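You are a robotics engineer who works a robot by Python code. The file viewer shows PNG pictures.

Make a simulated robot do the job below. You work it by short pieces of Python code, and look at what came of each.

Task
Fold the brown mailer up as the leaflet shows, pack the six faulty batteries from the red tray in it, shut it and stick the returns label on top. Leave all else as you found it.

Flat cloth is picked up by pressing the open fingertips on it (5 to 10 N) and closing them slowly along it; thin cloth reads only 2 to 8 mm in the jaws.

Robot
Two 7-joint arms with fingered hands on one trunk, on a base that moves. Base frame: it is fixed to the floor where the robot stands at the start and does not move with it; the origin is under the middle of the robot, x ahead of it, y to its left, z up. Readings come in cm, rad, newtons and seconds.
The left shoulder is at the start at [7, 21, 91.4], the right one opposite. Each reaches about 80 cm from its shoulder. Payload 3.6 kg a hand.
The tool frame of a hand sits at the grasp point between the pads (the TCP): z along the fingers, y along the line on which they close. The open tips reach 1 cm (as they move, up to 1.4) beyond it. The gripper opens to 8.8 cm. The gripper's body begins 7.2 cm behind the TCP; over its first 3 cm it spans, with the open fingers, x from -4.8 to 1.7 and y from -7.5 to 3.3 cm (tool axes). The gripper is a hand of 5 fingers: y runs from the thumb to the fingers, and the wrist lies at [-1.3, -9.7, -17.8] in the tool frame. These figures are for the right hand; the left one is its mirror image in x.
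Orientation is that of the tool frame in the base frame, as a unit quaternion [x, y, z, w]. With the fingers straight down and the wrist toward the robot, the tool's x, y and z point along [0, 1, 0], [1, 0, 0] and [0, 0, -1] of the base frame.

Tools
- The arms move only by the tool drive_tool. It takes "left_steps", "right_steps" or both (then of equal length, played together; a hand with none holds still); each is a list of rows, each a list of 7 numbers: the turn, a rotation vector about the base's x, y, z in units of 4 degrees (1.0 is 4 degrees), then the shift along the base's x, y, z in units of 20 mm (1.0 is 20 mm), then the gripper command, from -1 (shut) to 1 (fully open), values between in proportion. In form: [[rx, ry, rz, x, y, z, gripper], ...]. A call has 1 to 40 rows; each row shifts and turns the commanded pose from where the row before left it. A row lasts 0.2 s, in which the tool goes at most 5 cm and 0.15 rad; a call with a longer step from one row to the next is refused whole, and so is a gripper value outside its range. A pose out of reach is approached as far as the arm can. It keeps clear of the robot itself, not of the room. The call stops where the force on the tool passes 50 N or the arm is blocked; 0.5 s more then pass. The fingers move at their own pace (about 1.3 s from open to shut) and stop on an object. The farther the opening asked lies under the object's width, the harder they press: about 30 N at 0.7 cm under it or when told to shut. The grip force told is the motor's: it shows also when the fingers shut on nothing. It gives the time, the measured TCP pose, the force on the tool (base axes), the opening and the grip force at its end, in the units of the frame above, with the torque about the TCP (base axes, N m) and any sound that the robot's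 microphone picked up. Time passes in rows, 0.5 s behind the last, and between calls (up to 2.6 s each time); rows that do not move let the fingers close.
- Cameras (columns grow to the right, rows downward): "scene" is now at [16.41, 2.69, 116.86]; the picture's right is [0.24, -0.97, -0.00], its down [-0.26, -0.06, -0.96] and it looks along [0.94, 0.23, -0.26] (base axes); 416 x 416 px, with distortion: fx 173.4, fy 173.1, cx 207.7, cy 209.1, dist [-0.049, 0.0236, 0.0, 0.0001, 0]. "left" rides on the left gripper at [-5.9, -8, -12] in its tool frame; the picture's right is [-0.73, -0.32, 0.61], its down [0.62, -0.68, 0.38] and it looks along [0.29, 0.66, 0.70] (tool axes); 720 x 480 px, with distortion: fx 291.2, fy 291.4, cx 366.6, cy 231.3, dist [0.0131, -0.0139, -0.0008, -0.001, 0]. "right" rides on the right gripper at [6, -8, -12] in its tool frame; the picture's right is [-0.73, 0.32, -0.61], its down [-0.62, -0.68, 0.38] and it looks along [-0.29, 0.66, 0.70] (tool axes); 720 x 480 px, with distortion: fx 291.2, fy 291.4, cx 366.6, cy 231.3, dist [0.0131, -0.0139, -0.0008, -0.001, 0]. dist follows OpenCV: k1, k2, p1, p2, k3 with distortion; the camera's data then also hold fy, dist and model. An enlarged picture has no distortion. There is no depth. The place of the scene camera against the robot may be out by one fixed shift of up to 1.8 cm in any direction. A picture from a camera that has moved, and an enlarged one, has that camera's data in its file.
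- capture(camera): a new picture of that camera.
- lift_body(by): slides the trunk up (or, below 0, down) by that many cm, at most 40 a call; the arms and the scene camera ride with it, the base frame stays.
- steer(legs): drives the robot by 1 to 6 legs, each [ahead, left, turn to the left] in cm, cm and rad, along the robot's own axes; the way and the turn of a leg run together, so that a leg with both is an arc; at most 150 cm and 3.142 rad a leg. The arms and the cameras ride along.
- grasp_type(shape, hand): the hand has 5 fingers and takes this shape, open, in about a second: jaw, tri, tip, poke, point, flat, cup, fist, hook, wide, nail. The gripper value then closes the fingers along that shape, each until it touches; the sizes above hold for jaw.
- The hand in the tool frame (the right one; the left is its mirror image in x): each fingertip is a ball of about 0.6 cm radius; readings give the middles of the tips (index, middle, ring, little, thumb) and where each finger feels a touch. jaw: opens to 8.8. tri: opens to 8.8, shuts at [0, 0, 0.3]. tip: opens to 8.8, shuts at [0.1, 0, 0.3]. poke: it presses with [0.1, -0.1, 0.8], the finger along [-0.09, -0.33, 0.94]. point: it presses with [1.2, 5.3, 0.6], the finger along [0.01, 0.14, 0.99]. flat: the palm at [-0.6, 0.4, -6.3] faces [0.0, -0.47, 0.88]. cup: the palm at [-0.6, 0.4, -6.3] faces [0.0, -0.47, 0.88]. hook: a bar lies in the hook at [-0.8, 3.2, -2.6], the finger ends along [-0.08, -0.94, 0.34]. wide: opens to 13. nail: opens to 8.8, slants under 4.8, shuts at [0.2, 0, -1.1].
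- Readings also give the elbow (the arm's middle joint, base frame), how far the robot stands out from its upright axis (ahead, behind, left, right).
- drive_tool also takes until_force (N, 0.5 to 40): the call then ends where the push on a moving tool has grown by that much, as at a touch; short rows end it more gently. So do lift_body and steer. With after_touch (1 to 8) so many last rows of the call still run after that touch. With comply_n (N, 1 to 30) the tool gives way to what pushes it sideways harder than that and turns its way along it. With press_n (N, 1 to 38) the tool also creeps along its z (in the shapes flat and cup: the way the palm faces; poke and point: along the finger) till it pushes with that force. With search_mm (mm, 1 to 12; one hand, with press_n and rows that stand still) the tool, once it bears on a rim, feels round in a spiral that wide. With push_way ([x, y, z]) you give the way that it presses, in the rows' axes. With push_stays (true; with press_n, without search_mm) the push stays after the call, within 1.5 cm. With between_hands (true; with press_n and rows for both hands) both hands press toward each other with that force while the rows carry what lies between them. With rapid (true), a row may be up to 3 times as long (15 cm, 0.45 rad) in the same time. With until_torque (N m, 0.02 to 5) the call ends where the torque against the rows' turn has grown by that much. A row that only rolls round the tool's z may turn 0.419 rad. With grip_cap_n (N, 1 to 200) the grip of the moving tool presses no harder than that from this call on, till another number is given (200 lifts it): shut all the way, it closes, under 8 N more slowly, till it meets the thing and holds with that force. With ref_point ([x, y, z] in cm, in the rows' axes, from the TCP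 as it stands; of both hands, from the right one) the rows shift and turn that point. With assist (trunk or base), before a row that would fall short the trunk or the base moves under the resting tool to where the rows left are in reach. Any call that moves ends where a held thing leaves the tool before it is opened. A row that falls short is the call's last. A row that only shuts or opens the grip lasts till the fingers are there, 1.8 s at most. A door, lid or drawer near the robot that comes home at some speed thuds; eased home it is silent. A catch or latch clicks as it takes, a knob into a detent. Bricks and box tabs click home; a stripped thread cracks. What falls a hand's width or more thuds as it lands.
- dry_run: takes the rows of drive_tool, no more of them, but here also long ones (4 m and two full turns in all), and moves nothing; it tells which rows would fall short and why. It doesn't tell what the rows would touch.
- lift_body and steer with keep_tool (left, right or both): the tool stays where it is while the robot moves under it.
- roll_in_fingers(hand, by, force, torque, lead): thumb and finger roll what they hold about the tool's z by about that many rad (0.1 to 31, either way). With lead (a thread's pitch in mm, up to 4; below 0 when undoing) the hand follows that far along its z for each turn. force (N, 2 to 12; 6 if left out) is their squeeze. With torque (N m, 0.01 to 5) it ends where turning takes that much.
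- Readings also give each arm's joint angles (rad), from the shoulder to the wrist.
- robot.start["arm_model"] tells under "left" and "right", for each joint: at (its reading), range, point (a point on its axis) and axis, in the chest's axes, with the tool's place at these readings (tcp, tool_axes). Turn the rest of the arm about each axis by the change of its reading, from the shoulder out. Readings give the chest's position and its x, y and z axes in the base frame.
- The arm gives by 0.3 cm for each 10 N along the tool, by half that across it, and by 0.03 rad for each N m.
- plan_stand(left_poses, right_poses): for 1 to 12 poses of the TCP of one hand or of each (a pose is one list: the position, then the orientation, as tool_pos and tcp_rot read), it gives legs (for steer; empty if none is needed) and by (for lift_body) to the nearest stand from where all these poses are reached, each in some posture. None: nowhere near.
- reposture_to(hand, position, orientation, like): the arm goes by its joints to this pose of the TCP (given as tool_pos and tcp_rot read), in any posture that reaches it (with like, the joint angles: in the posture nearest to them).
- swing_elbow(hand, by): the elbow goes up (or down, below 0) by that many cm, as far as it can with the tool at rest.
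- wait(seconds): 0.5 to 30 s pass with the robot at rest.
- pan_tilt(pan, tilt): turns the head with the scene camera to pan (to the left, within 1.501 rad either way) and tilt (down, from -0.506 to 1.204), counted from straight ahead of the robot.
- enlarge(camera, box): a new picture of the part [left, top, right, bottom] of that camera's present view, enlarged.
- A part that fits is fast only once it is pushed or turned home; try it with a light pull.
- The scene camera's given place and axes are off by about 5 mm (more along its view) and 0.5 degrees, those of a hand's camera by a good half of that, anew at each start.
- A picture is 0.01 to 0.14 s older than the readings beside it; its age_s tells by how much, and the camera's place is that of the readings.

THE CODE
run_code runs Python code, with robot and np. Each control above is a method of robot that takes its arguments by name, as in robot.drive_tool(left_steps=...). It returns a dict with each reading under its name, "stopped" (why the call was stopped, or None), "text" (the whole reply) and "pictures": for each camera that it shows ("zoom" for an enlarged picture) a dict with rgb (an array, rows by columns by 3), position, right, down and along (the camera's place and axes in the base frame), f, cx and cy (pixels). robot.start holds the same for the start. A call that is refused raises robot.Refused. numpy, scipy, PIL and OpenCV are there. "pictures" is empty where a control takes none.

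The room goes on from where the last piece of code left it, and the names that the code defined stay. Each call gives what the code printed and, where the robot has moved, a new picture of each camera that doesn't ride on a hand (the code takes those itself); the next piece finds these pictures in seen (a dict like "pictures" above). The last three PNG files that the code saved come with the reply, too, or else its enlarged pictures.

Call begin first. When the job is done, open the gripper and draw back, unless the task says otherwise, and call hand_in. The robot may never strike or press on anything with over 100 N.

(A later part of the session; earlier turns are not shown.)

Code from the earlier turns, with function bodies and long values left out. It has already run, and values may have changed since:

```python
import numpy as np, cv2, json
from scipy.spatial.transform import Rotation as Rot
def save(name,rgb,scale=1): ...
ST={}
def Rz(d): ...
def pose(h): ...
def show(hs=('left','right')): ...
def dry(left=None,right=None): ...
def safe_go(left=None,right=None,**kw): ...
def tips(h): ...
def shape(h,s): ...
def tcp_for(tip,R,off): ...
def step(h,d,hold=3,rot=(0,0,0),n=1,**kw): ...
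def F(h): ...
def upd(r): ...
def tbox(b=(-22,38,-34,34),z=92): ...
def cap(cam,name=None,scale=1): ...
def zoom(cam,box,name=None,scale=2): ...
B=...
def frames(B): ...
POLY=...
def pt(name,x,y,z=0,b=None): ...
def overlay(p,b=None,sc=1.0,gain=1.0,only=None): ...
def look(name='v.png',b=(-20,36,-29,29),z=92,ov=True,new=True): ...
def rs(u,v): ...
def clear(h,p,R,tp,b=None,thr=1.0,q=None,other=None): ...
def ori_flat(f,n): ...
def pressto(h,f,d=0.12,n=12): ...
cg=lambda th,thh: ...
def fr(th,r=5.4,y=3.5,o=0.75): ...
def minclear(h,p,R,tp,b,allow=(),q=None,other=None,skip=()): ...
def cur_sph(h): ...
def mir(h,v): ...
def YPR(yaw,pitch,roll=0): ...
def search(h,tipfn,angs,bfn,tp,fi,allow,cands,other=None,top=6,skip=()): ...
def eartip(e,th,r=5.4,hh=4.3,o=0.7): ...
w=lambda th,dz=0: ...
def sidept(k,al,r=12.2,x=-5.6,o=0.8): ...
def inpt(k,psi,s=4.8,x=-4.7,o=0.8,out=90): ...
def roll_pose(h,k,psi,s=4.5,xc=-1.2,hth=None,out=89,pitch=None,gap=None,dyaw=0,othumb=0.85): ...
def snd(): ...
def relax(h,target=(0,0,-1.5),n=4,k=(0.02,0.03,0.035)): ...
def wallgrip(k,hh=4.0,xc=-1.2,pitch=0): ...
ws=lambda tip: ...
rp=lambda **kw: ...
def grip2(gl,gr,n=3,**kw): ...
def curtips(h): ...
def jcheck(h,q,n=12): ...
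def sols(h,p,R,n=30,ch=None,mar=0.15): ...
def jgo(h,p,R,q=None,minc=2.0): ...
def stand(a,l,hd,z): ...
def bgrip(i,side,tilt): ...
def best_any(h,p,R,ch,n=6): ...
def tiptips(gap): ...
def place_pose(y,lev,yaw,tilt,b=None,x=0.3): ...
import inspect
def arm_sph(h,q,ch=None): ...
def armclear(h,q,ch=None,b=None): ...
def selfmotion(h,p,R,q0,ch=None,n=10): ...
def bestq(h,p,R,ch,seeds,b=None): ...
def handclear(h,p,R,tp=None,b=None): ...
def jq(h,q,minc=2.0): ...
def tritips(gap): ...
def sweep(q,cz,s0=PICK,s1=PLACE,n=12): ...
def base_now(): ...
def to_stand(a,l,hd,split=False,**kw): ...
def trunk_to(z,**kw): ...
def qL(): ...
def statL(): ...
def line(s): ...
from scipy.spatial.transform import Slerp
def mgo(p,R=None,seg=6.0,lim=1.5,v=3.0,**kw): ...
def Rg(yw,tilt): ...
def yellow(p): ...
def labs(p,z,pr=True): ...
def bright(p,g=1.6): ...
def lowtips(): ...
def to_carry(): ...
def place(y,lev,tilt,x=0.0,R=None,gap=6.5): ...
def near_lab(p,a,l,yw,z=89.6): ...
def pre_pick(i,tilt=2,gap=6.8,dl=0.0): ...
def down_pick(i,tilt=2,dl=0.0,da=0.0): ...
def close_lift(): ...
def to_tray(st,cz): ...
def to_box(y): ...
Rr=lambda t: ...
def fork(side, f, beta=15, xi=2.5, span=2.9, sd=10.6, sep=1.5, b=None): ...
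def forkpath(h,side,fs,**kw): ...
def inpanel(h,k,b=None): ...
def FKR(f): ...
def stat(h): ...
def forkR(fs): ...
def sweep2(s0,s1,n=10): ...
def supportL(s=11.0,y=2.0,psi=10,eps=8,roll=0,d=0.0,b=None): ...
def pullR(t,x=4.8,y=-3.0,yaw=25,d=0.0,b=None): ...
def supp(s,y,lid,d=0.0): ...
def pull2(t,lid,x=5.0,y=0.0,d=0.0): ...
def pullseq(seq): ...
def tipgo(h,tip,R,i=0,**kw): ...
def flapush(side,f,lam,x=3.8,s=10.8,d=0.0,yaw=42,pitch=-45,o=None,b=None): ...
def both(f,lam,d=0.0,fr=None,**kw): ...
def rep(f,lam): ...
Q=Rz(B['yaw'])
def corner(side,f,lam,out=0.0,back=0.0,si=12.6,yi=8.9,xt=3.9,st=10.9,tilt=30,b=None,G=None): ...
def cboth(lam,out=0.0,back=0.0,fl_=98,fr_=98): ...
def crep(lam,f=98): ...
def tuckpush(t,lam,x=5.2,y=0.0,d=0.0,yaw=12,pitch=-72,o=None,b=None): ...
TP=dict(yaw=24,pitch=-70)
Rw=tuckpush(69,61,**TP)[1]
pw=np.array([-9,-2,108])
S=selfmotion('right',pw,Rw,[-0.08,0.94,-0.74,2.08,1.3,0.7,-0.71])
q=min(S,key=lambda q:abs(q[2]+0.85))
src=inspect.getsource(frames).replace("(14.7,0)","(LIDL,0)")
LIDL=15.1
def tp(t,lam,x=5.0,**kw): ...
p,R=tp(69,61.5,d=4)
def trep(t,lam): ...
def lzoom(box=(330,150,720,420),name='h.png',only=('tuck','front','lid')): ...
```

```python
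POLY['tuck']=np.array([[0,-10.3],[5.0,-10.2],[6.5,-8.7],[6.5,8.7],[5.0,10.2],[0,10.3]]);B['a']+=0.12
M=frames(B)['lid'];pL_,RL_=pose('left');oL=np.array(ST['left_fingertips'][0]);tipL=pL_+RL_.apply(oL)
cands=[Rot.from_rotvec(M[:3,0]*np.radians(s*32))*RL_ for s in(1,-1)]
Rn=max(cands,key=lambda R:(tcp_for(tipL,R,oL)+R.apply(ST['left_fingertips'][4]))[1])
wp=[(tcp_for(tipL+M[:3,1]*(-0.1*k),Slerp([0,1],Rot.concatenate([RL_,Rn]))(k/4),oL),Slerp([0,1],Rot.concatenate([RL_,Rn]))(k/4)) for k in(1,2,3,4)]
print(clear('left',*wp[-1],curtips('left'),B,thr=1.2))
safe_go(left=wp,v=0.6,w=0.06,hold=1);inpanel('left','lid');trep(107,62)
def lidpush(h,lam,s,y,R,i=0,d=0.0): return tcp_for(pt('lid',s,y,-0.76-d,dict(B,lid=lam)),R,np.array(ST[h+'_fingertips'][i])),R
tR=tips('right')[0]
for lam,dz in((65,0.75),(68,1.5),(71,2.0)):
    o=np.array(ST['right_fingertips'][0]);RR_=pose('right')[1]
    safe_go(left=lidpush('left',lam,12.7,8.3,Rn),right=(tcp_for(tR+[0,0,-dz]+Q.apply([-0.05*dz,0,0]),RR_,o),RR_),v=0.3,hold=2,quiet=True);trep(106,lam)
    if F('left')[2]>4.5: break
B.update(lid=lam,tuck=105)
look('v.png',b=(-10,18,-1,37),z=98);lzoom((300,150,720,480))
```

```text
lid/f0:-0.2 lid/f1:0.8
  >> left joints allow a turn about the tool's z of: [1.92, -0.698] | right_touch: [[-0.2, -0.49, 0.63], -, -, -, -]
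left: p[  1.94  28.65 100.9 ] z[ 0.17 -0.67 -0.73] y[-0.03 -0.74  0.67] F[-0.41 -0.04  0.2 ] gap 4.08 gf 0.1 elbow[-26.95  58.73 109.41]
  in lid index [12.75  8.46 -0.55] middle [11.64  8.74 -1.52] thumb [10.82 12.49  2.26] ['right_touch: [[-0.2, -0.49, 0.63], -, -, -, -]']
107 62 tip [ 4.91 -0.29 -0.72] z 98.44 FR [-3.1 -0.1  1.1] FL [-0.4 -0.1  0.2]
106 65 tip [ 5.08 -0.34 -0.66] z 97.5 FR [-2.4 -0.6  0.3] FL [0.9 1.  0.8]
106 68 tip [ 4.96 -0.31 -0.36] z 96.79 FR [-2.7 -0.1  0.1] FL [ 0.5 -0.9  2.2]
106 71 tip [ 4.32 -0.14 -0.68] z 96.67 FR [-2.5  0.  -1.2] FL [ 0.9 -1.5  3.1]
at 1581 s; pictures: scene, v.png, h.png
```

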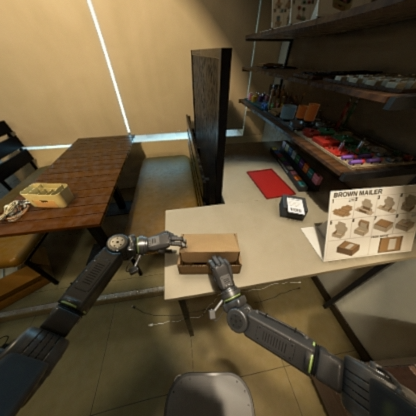

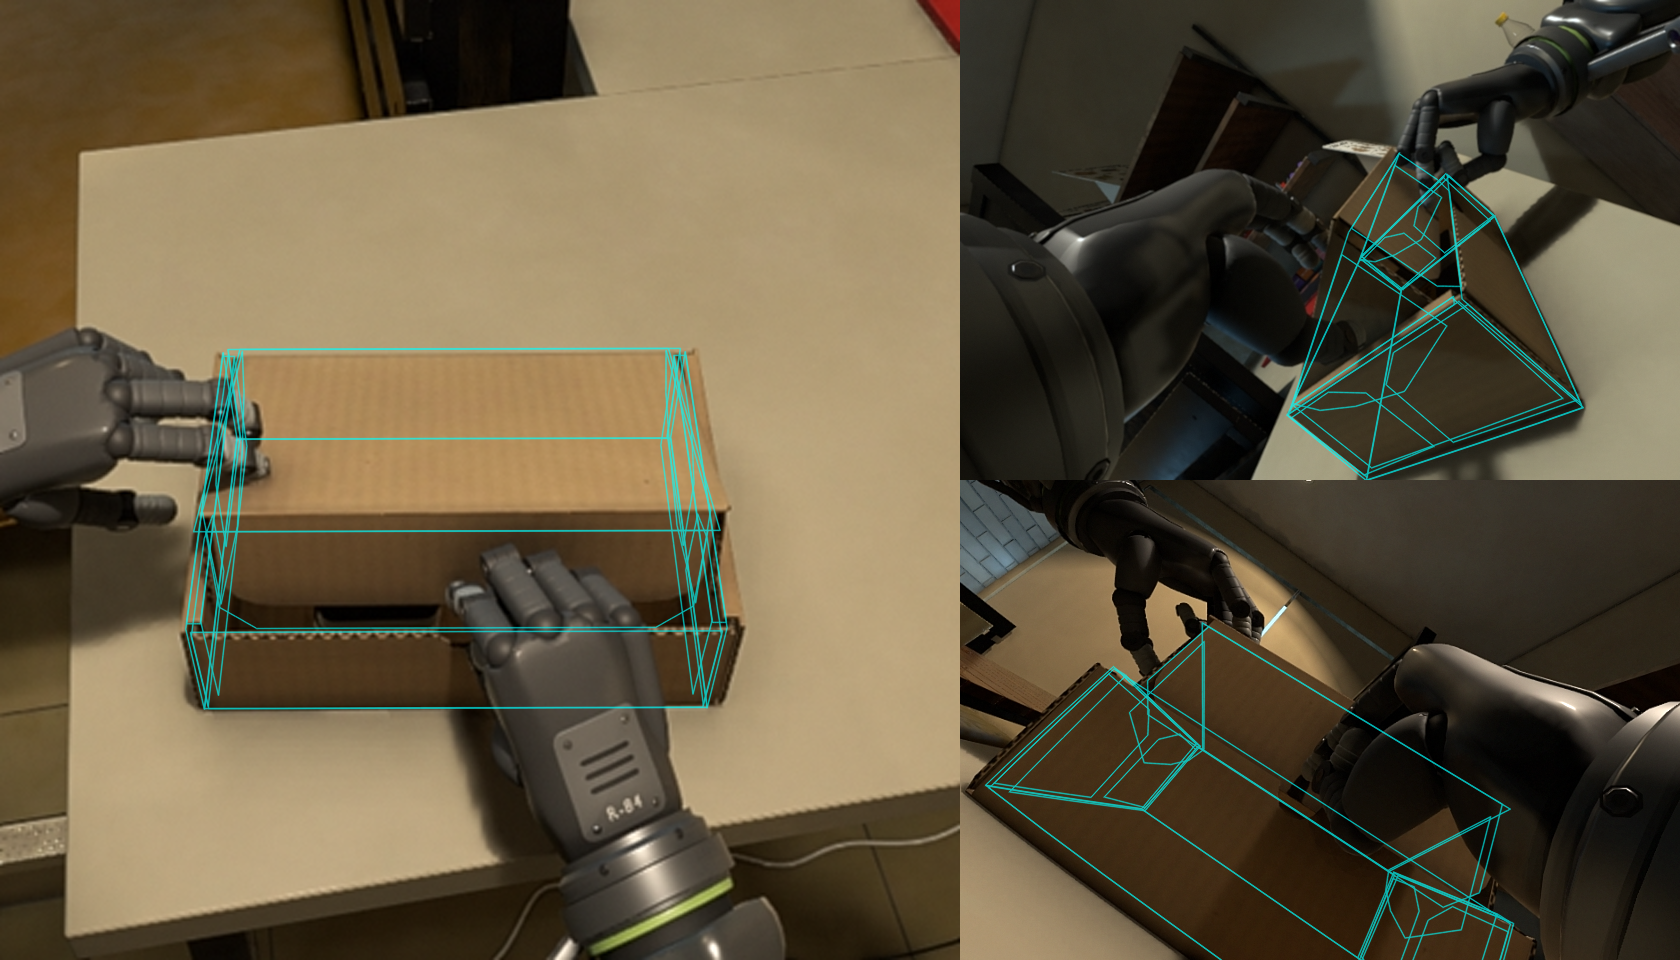

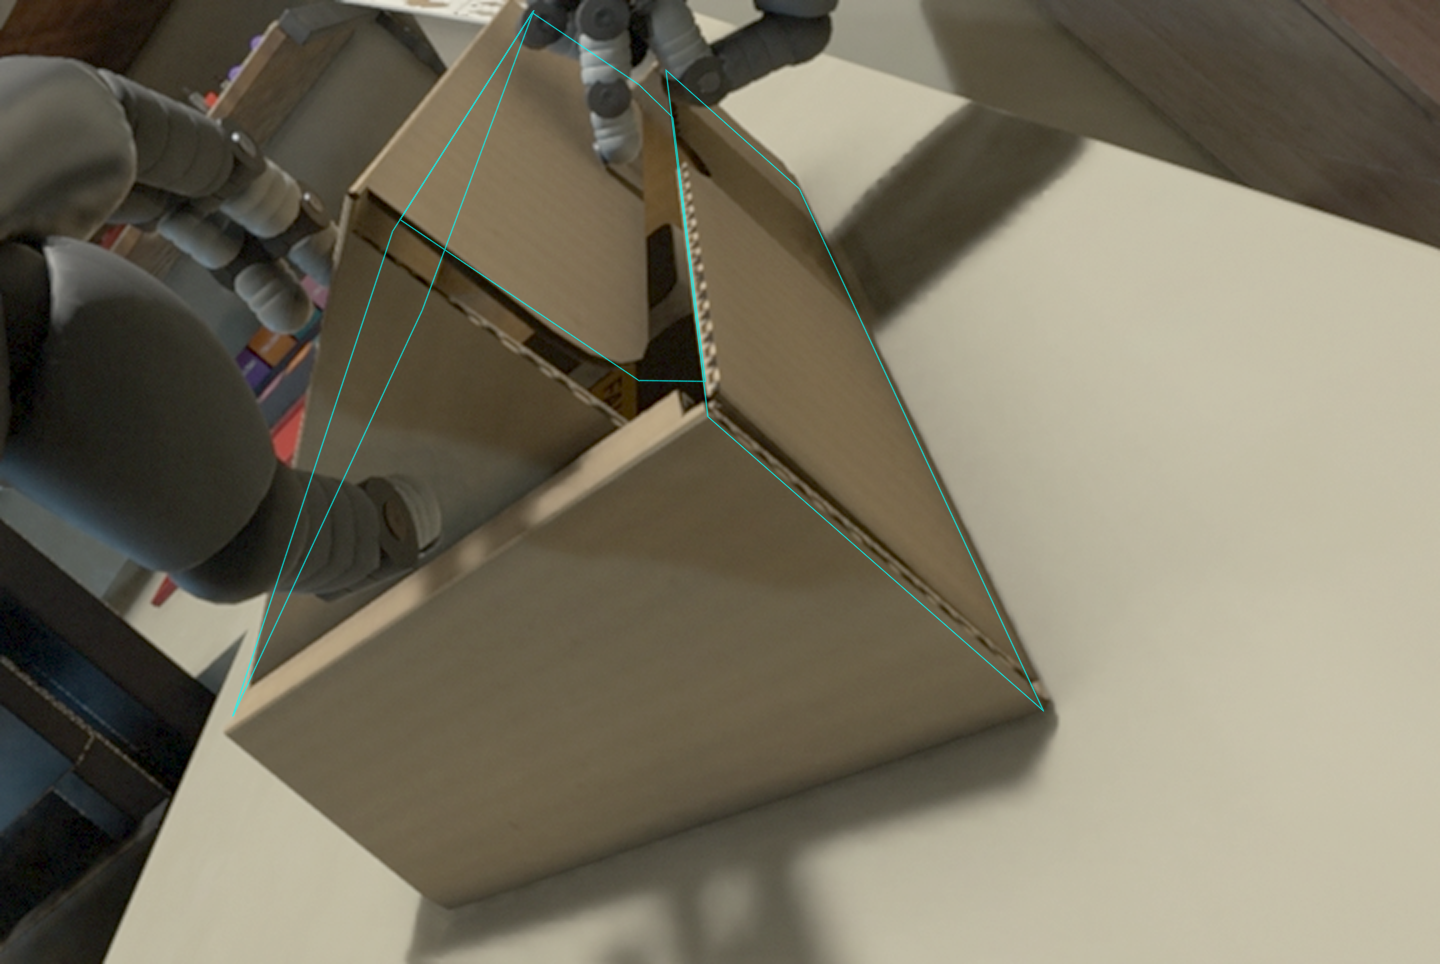

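```python
tR=tips('right')[0]
for lam,dx in((73.5,0.25),(76,0.5),(78.5,0.8)):
    o=np.array(ST['right_fingertips'][0]);RR_=pose('right')[1]
    safe_go(left=lidpush('left',lam,12.7,8.3,Rn),right=(tcp_for(tR+Q.apply([-dx,0,-0.1]),RR_,o),RR_),v=0.3,hold=2,quiet=True);trep(103,lam-2);inpanel('left','lid',dict(B,lid=lam-2))
    if F('left')[2]>6: break
B.update(lid=lam-2.5,tuck=101)
lzoom((300,130,720,480))
```

```text
103 71.5 tip [ 4.73 -0.21 -0.81] z 96.21 FR [-2.1  0.2 -0.5] FL [ 1.4 -0.5  1.8]
  in lid index [12.75  8.52 -0.04] middle [11.44  8.74 -0.95] thumb [11.24 12.51  2.9 ] ['left_touch: [[-1.11, 2.27, 0.75], -, -, -, -]', 'right_touch: [[-0.1, -0.82, 0.45], -, -, -, -]']
103 74 tip [ 3.57 -0.11 -0.91] z 96.7 FR [-1.9 -0.3 -0.5] FL [0.9 1.4 2.2]
  in lid index [12.75  8.23 -0.44] middle [11.52  8.54 -1.23] thumb [11.49 12.31  2.63] ['left_touch: [[-0.97, 2.52, 0.79], -, -, -, -]', 'right_touch: [[-0.02, -0.68, 0.48], -, -, -, -]']
103 76.5 tip [ 3.17 -0.16 -1.12] z 96.43 FR [-1.9  0.2 -0.7] FL [ 0.6 -0.1  1.8]
  in lid index [12.72  8.09 -0.25] middle [11.35  8.52 -0.9 ] thumb [11.47 12.28  2.97] ['left_touch: [[-0.94, 2.65, 0.74], -, -, -, -]', 'right_touch: [[-0.12, -0.68, 0.54], -, -, -, -]']
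at 1585 s; pictures: scene, h.png
```

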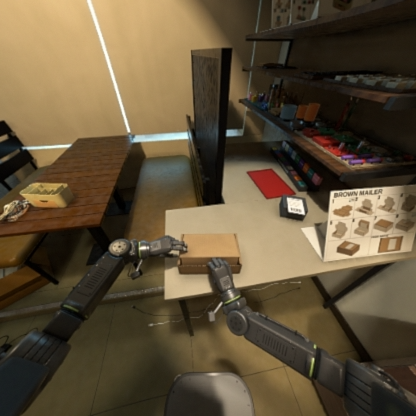

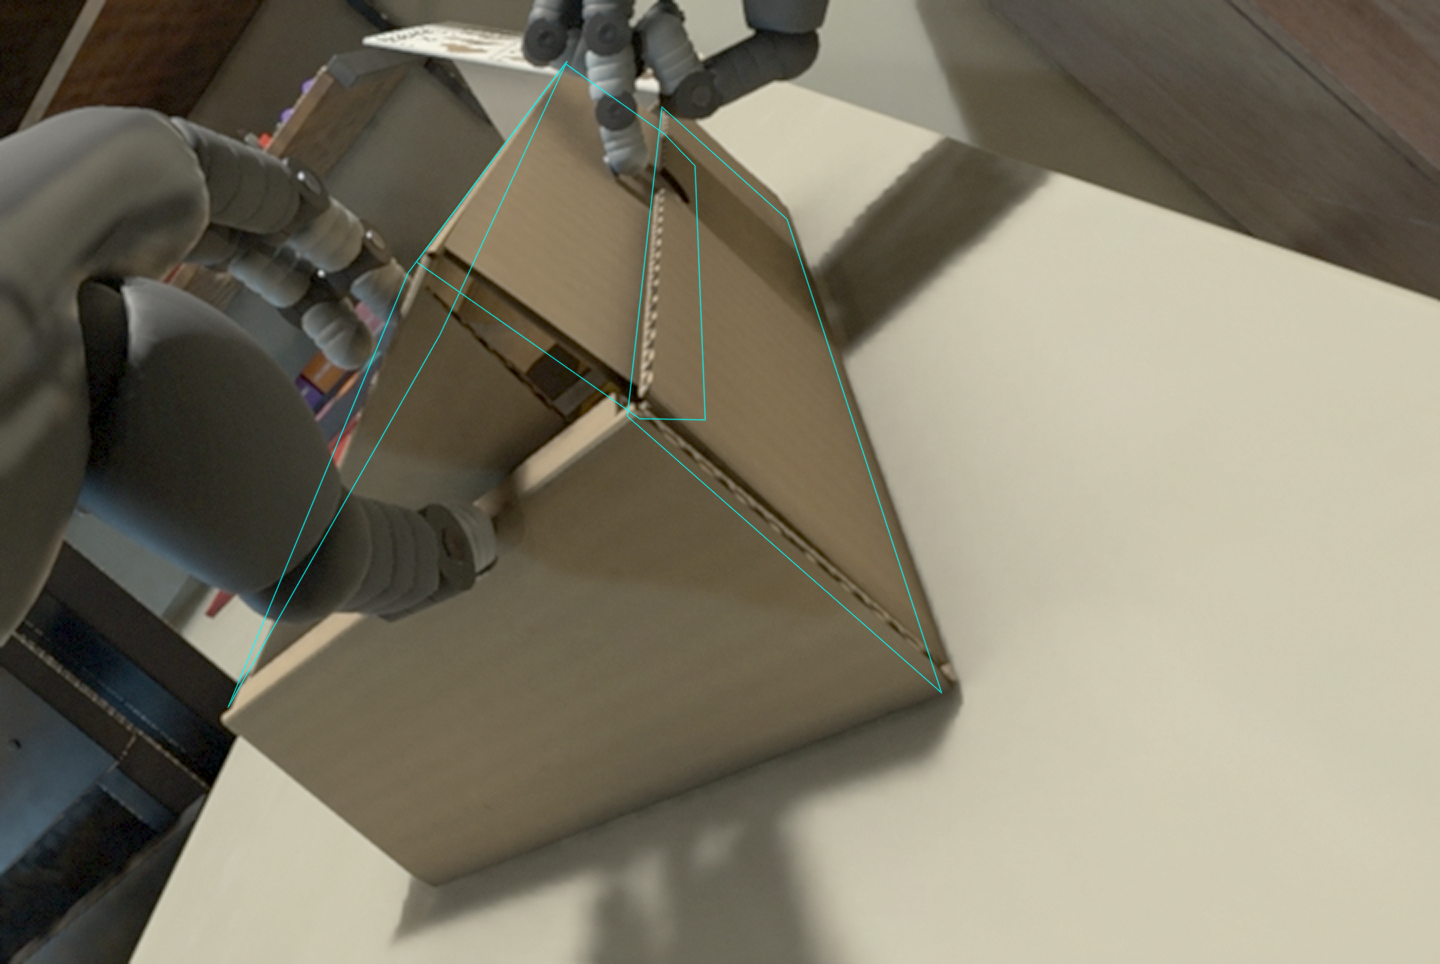

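```python
p0,R0=pose('right');safe_go(right=(p0+Q.apply([-1.5,0,0.3]),R0),v=0.4,quiet=True);print(F('right'),F('left'))
safe_go(right=(p0+Q.apply([-5,-5,5]),R0),v=1.5,quiet=True)
for lam in(80,84,88,91,93.5,95.5):
    r=safe_go(left=lidpush('left',lam,12.7,9.0,Rn),v=0.3,hold=2,quiet=True);t=tips('left');print(lam,'index z',round(t[0][2],2),'F',np.round(Rz(-B['yaw']).apply(F('left')),1),[l for l in ST['text'].split('\n') if '_touch' in l]);snd()
    if F('left')[2]>7: break
B.update(lid=92.5,tuck=90,fL=90,fR=90)
look('v.png',b=(-10,18,-1,37),z=96);lzoom((300,130,720,480),only=('none',))
```

```text
[ 1.17 -0.01  0.1 ] [ 1.09 -0.68  2.2 ]
80 index z 99.02 F [ 0.5 -1.1  1.8] ['left_touch: [[-0.96, 2.46, 0.71], -, -, -, -]']
84 index z 97.8 F [ 0.5 -0.9  1.7] ['left_touch: [[-0.89, 2.21, 0.69], -, -, -, -]']
88 index z 97.2 F [0.5 0.9 1.6] ['left_touch: [[-0.94, 2.3, 0.67], -, -, -, -]']
91 index z 96.36 F [ 0.1 -0.4  1.6] ['left_touch: [[-0.79, 2.36, 0.6], -, -, -, -]']
93.5 index z 95.91 F [ 0.5 -0.7  1.8] ['left_touch: [[-0.77, 2.13, 0.71], -, -, -, -]']
95.5 index z 95.66 F [0.5 0.7 1.1] ['left_touch: [[-0.82, 2.29, 0.66], -, -, -, -]']
at 1597 s; pictures: scene, v.png, h.png
```

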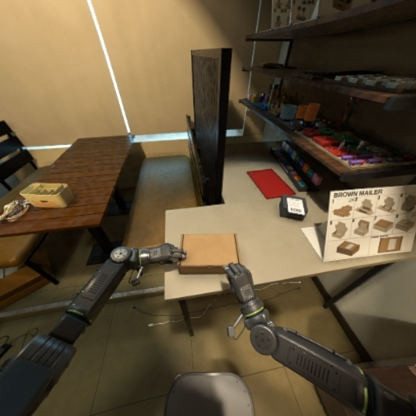

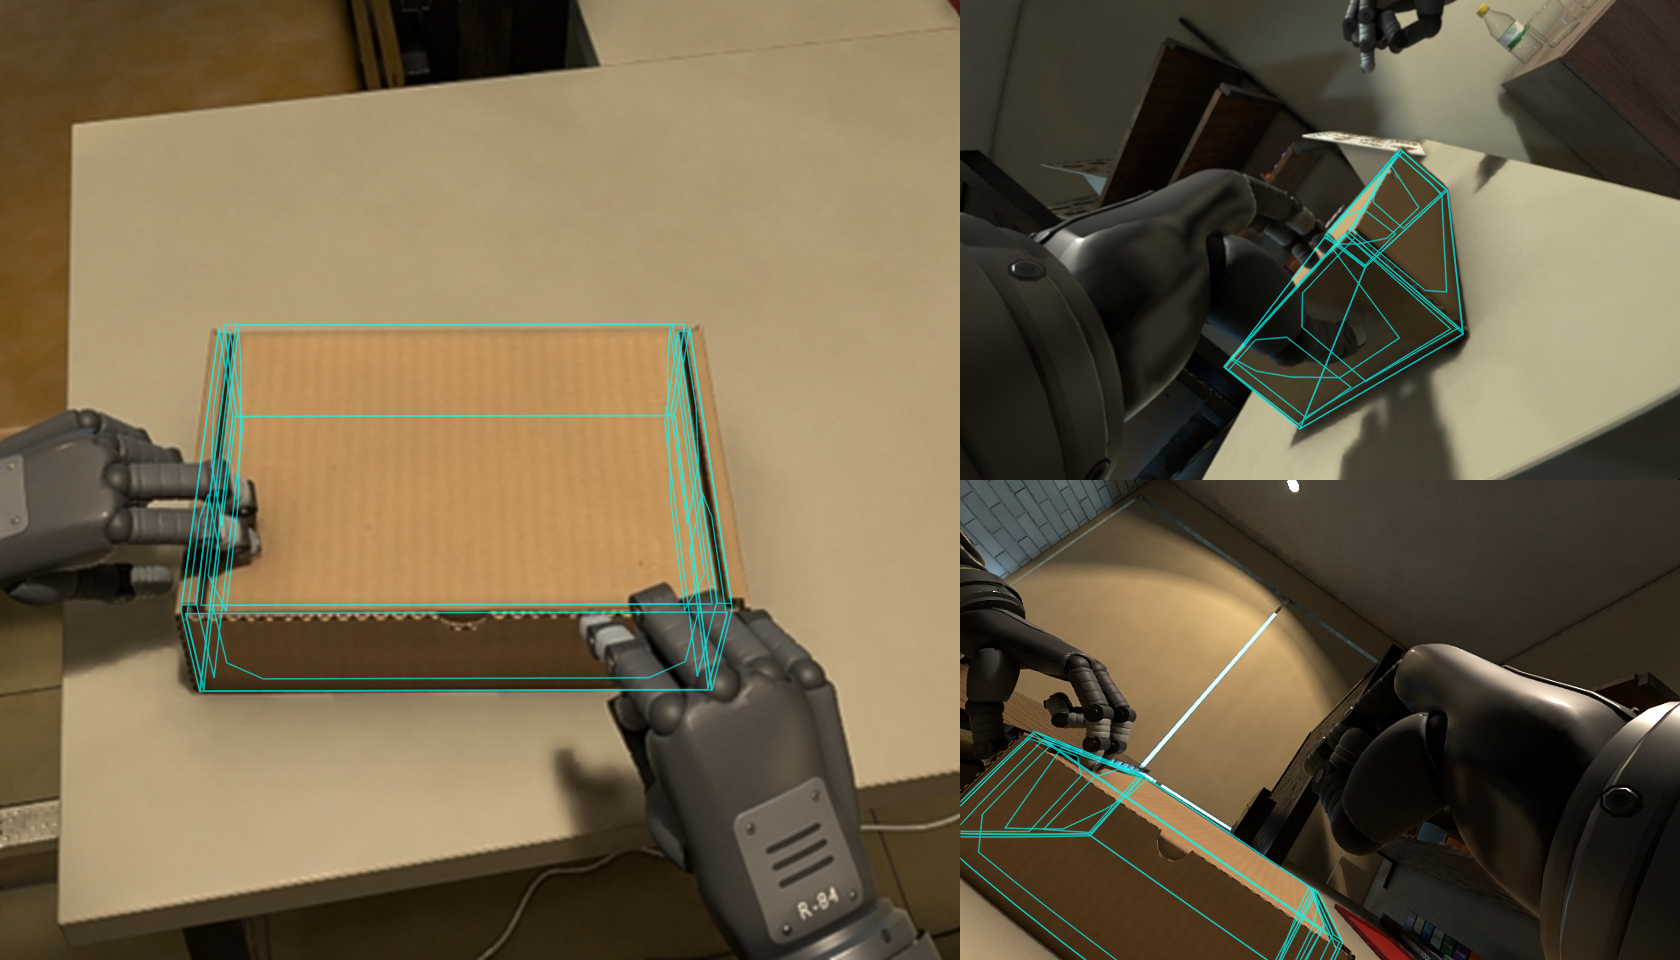

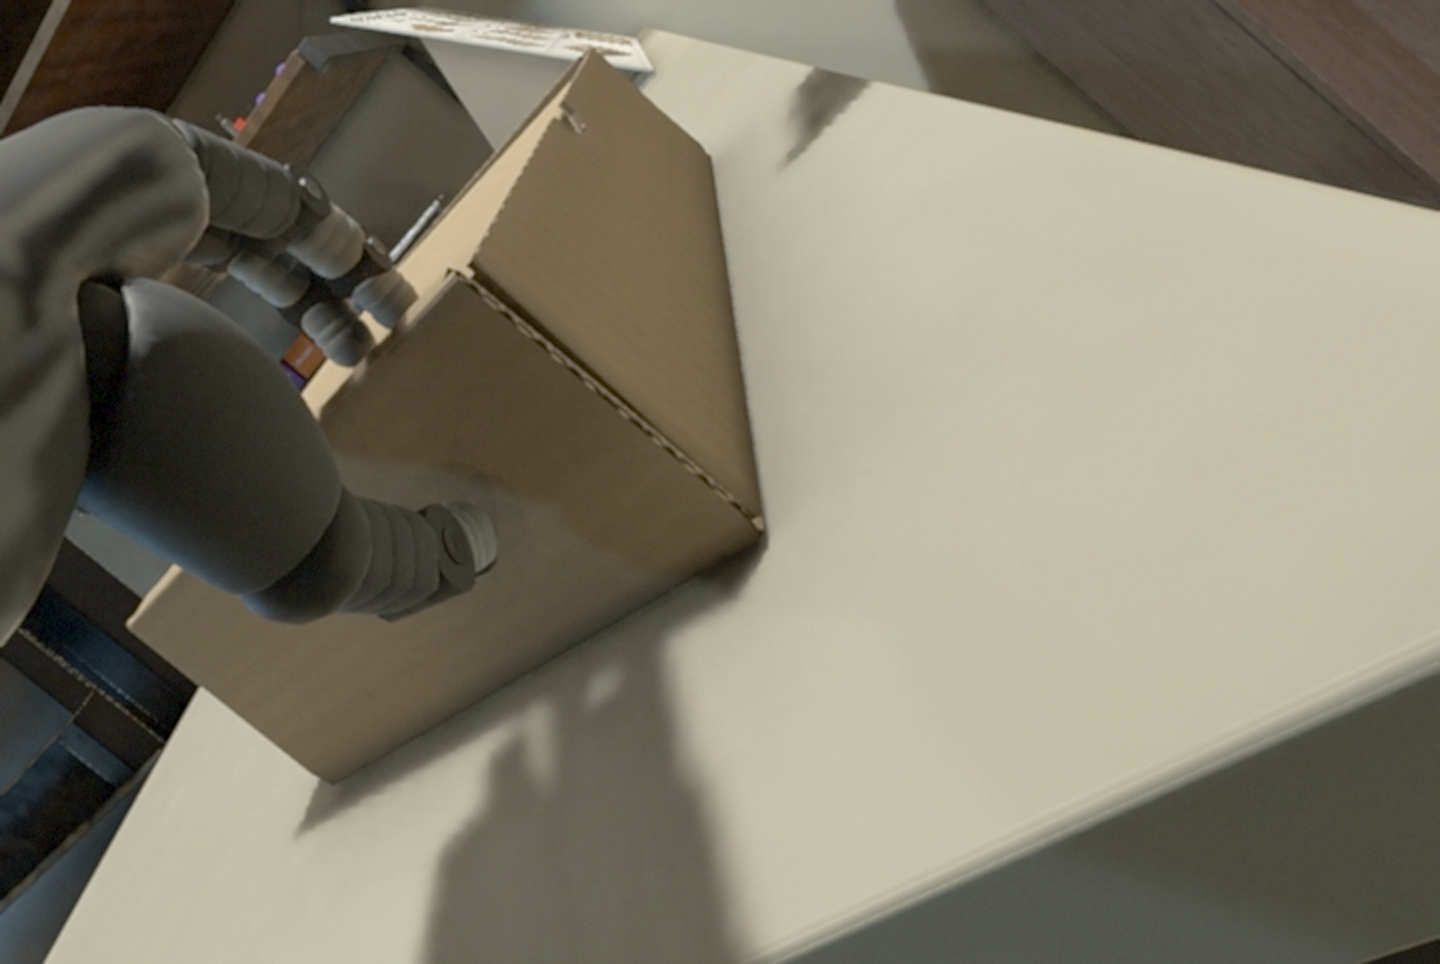

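```python
p0,R0=pose('left')
for k in range(5):
    step('left',[0,0,0.3],hold=2);print(round(tips('left')[0][2],2),F('left'),[l for l in ST['text'].split('\n') if '_touch' in l])
safe_go(left=(pose('left')[0]+Q.apply([0,5,2]),R0),v=1.0,quiet=True)
upd(robot.wait(seconds=5))
look('v.png',b=(-10,18,-1,37),z=96,ov=False);lzoom((300,130,720,480),only=('lid',))
```

```text
95.97 [0.08 0.46 0.21] []
96.15 [0.05 0.19 0.16] []
96.5 [-0.    0.01  0.23] []
96.62 [ 0.1  -0.44  0.15] []
97.05 [ 0.19 -0.17  0.11] []
at 1607 s; pictures: scene, v.png, h.png
```

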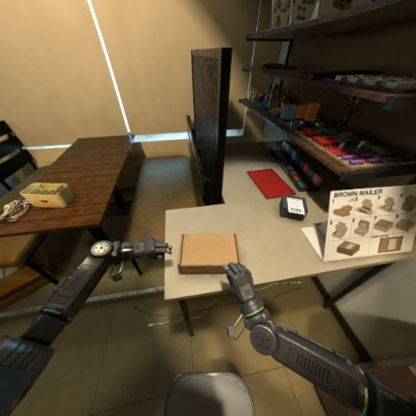

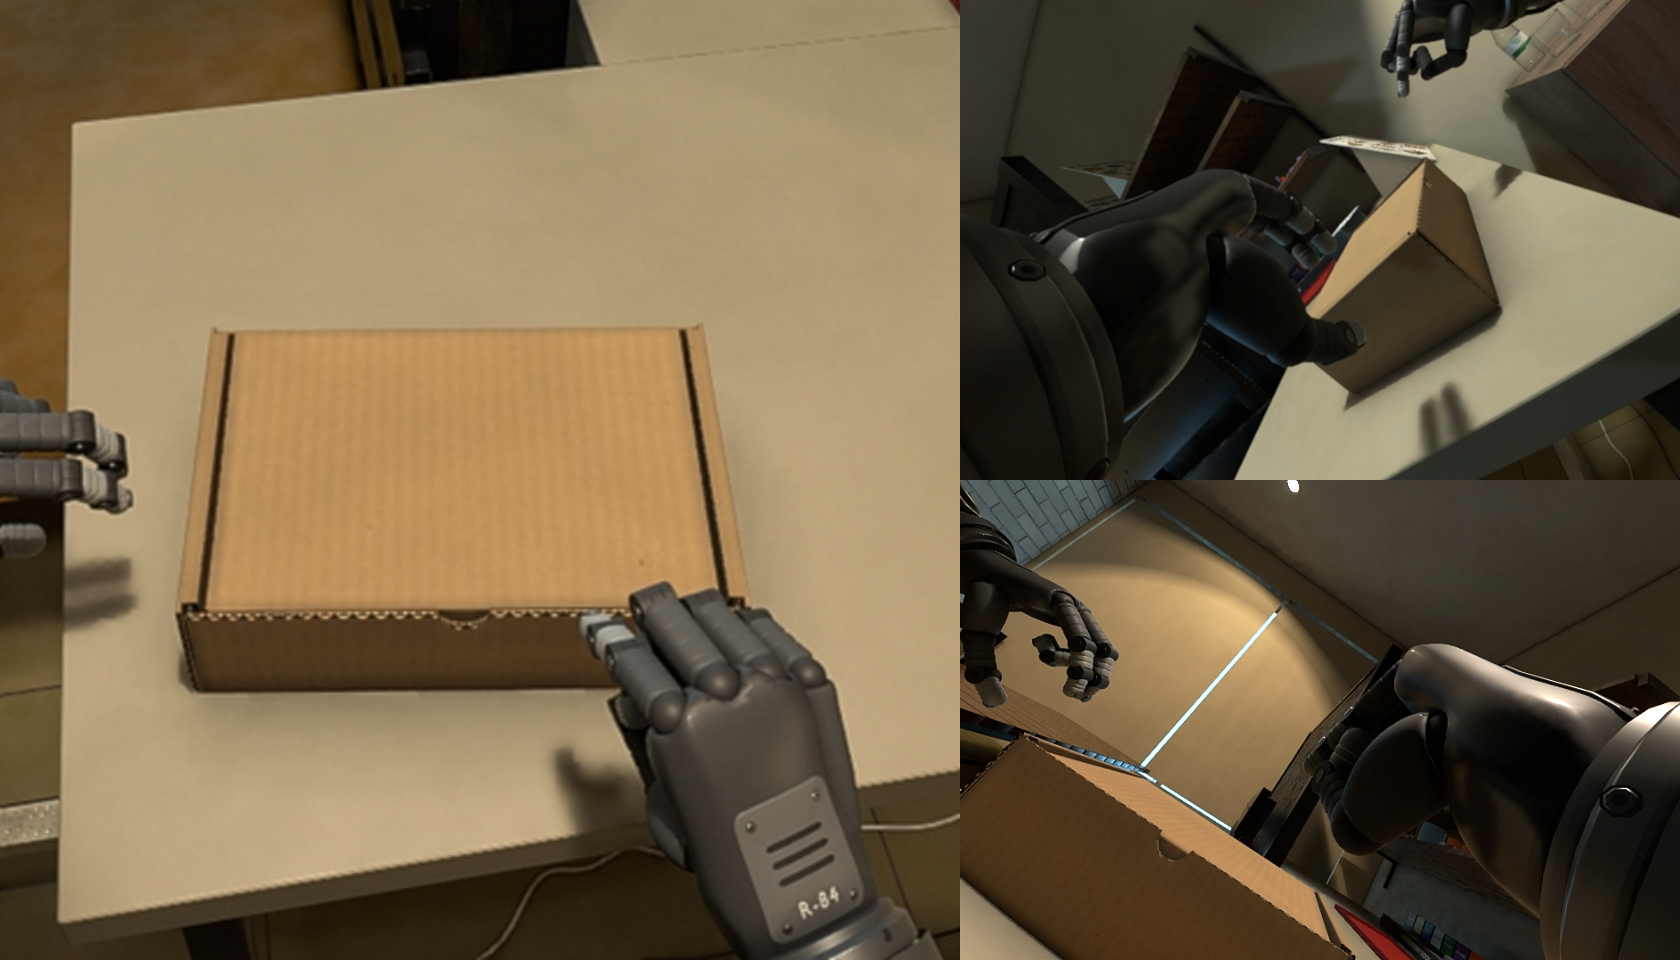

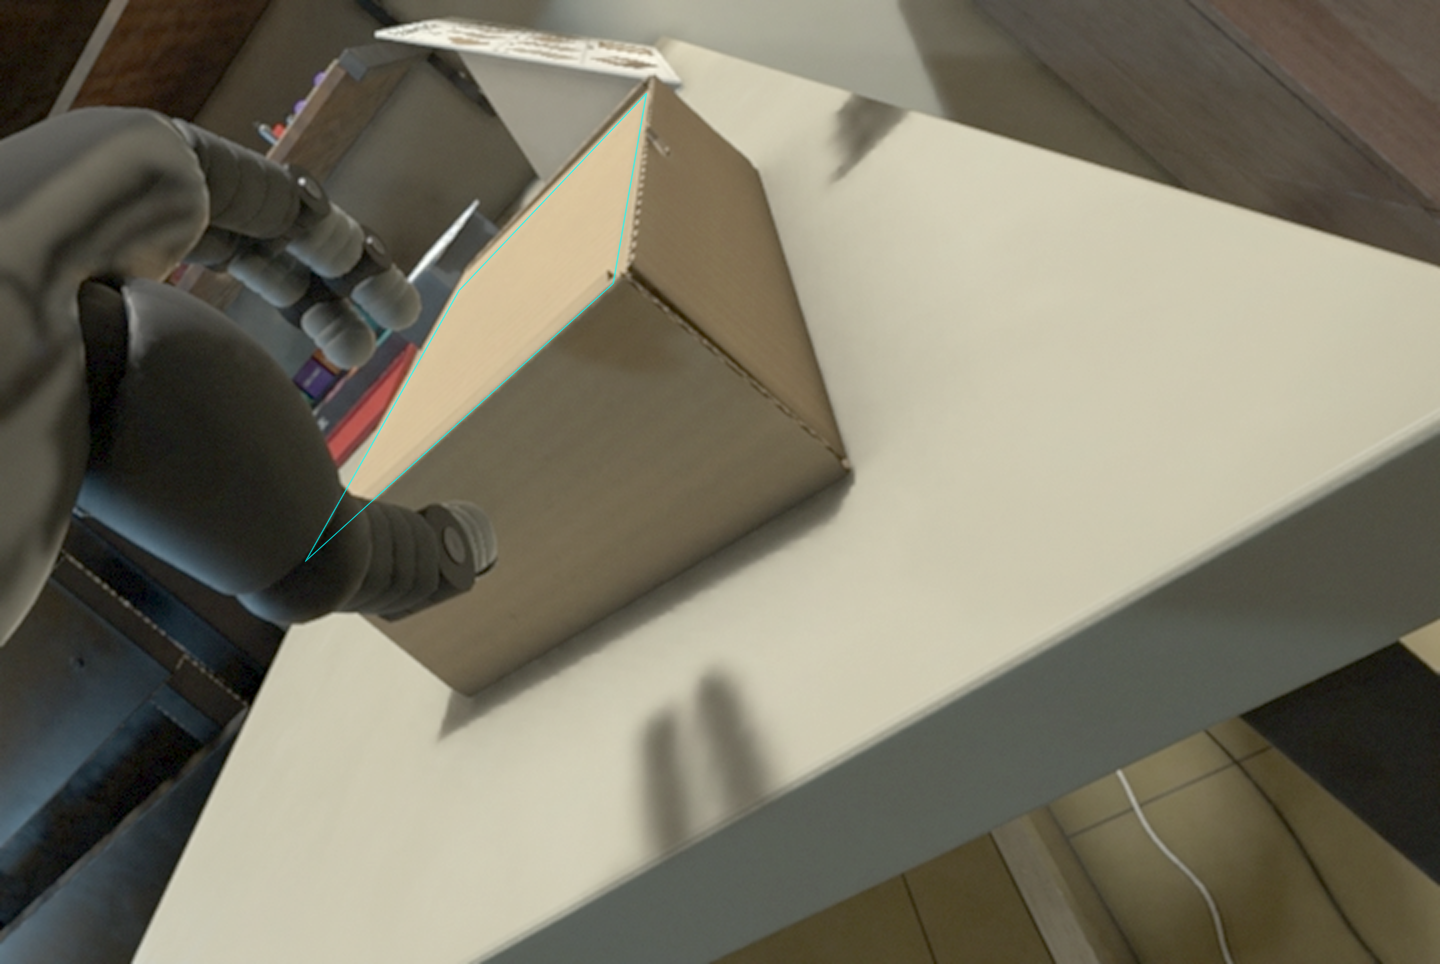

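```python
B.update(lid=93.5)
safe_go(left=(np.array([-2,42,110]),YPR(-50,-45)),v=2,quiet=True);stat('left')
safe_go(right=(np.array([-6,2,110]),YPR(-5,-55)),v=2,quiet=True);stat('right')
SL_=(-52,13,-12);print(sweep2(base_now(),SL_))
to_stand(*SL_,split=True);trunk_to(126,keep_tool='both');stat('left');stat('right')
shape('right','tip')
upd(robot.pan_tilt(pan=-0.35,tilt=0.65))
safe_go(right=(np.array([9,-22,107]),YPR(-25,-45)),v=2);stat('right')
pr1=cap('right','r.png',2)
zs1=zoom('scene',tbox((8,34,-42,-18),95),'z.png',2)
```

```text
left q [-0.26  1.06 -0.03  2.09  2.1  -0.28 -1.13] margin 0.43 elbow [-38.56  72.71 117.62] arm (30.9, 'table0') hand (9, '')
   right q [ 0.08  0.81 -0.69  2.26  2.3   0.86 -1.71] margin 0.25 elbow [-48.16 -16.85 111.06] arm (22.3, 'front0') hand (9, '')
{'left': (9, ''), 'right': (9, '')}
base [-51.6   13.68 -11.83] chest [-51.62  13.35 132.97] stopped None
chest [-51.64  13.5  125.96] None
   left q [-0.32  1.31  0.09  2.2   2.15 -0.16 -0.92] margin 0.31 elbow [-34.23  61.91 117.72] arm (21.5, 'front0') hand (9, '')
   right q [ 0.22  0.87 -0.67  2.42  2.57  1.   -1.9 ] margin 0.09 elbow [-46.97 -31.7  106.04] arm (12.4, 'cabinet8') hand (9, '')
  >> right joints allow a turn about the tool's z of: [1.222, 0.0]
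right: p[  9.05 -22.   106.95] z[ 0.64 -0.3  -0.7 ] y[ 0.64 -0.3   0.71] F[ 0.46 -1.   -0.5 ] gap 7.58 gf 0.1 elbow[-34.81 -27.28 105.77]
   right q [ 0.64  0.59 -0.7   1.77  2.78  1.04 -2.  ] margin 0.08 elbow [-34.81 -27.28 105.77] arm (15.1, 'leaflet0') hand (4.26, 'leaflet/f3')
at 1623 s; pictures: scene, r.png, z.png
```

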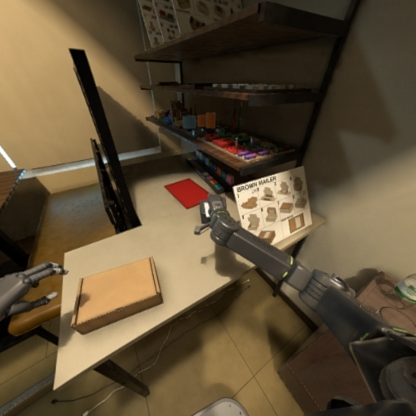

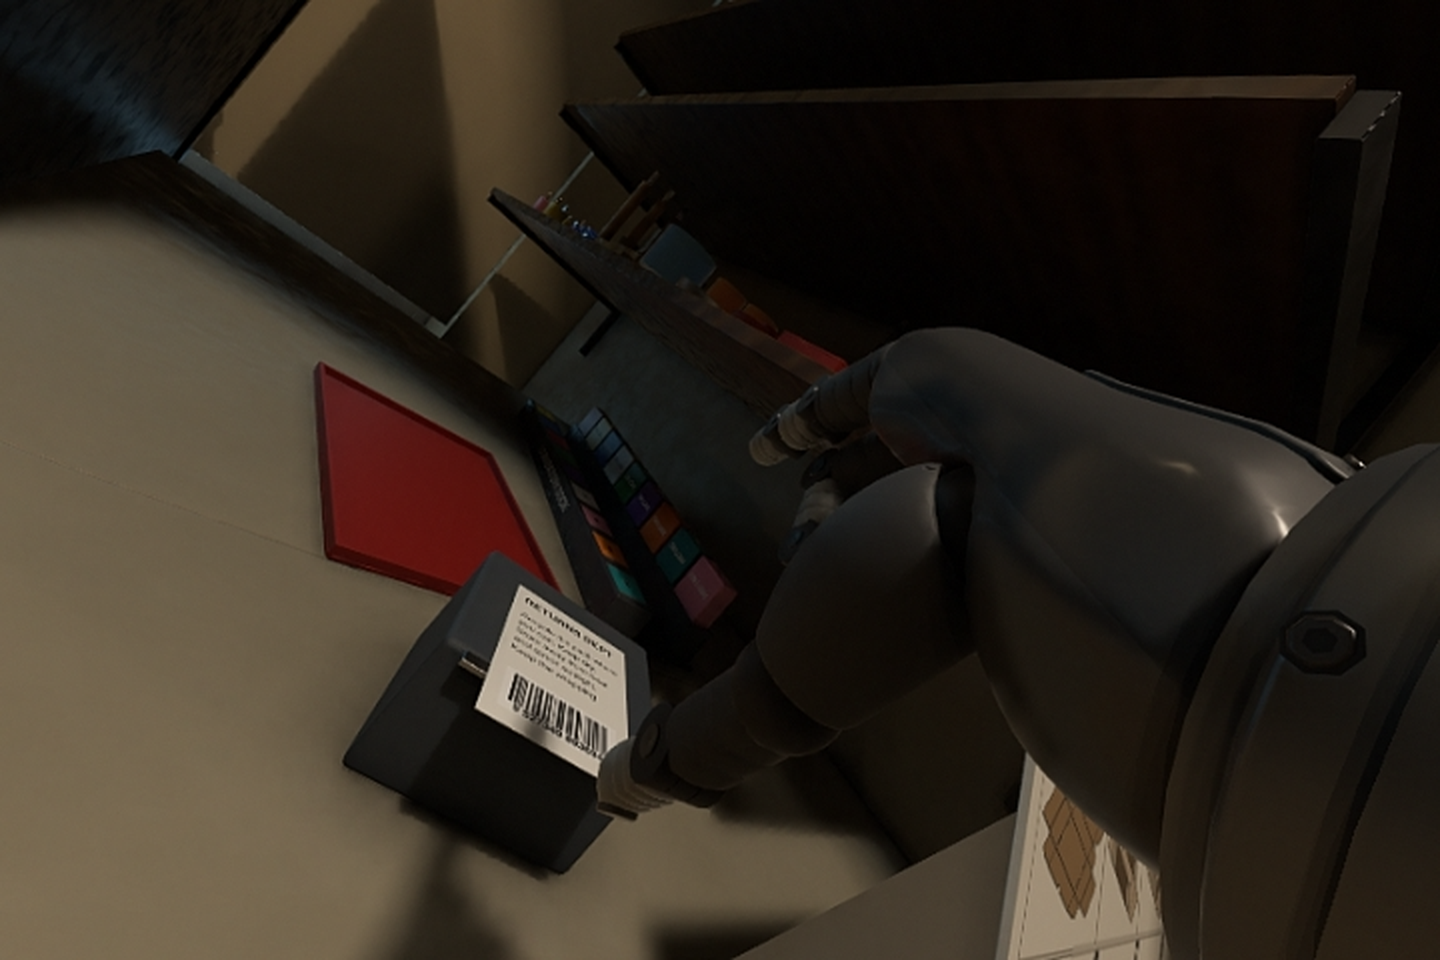

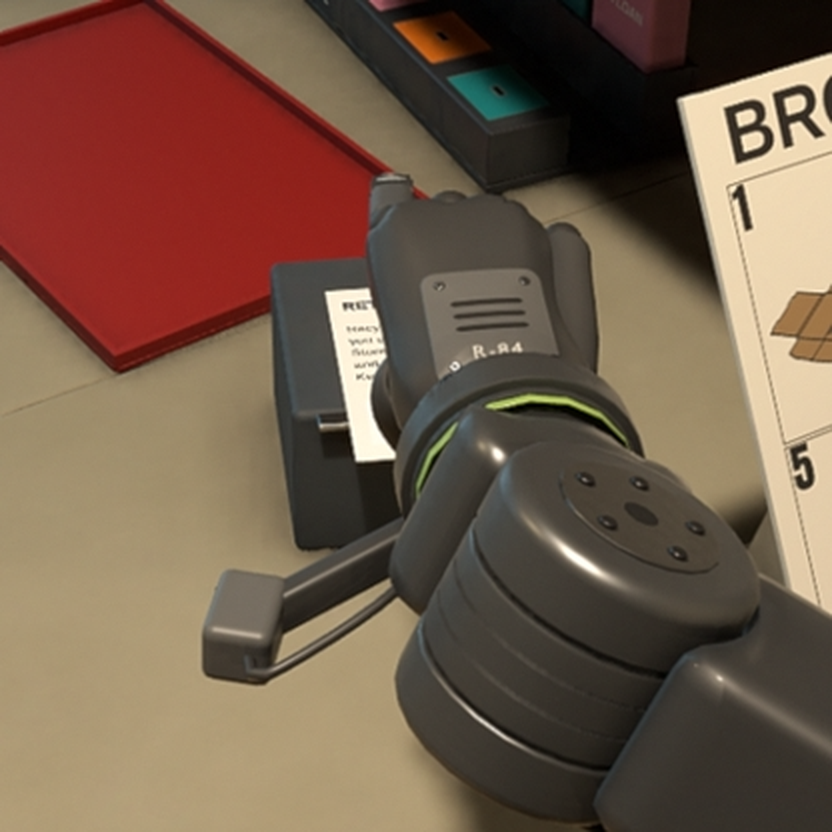

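```python
import inspect
ps=cap('scene','s.png',2)
pr=cap('right','r.png',2)
show()
```

```text
left: p[ -0.78  26.9  110.04] z[ 0.43 -0.56 -0.71] y[ 0.43 -0.56  0.71] F[-0.75 -0.27 -0.8 ] gap 4.11 gf 0.0 elbow[-34.73  61.81 117.68]
right: p[  9.05 -22.   106.95] z[ 0.64 -0.3  -0.7 ] y[ 0.64 -0.3   0.71] F[ 0.46 -1.   -0.5 ] gap 7.58 gf 0.1 elbow[-34.81 -27.28 105.77]
at 1626 s; pictures: s.png, r.png
```

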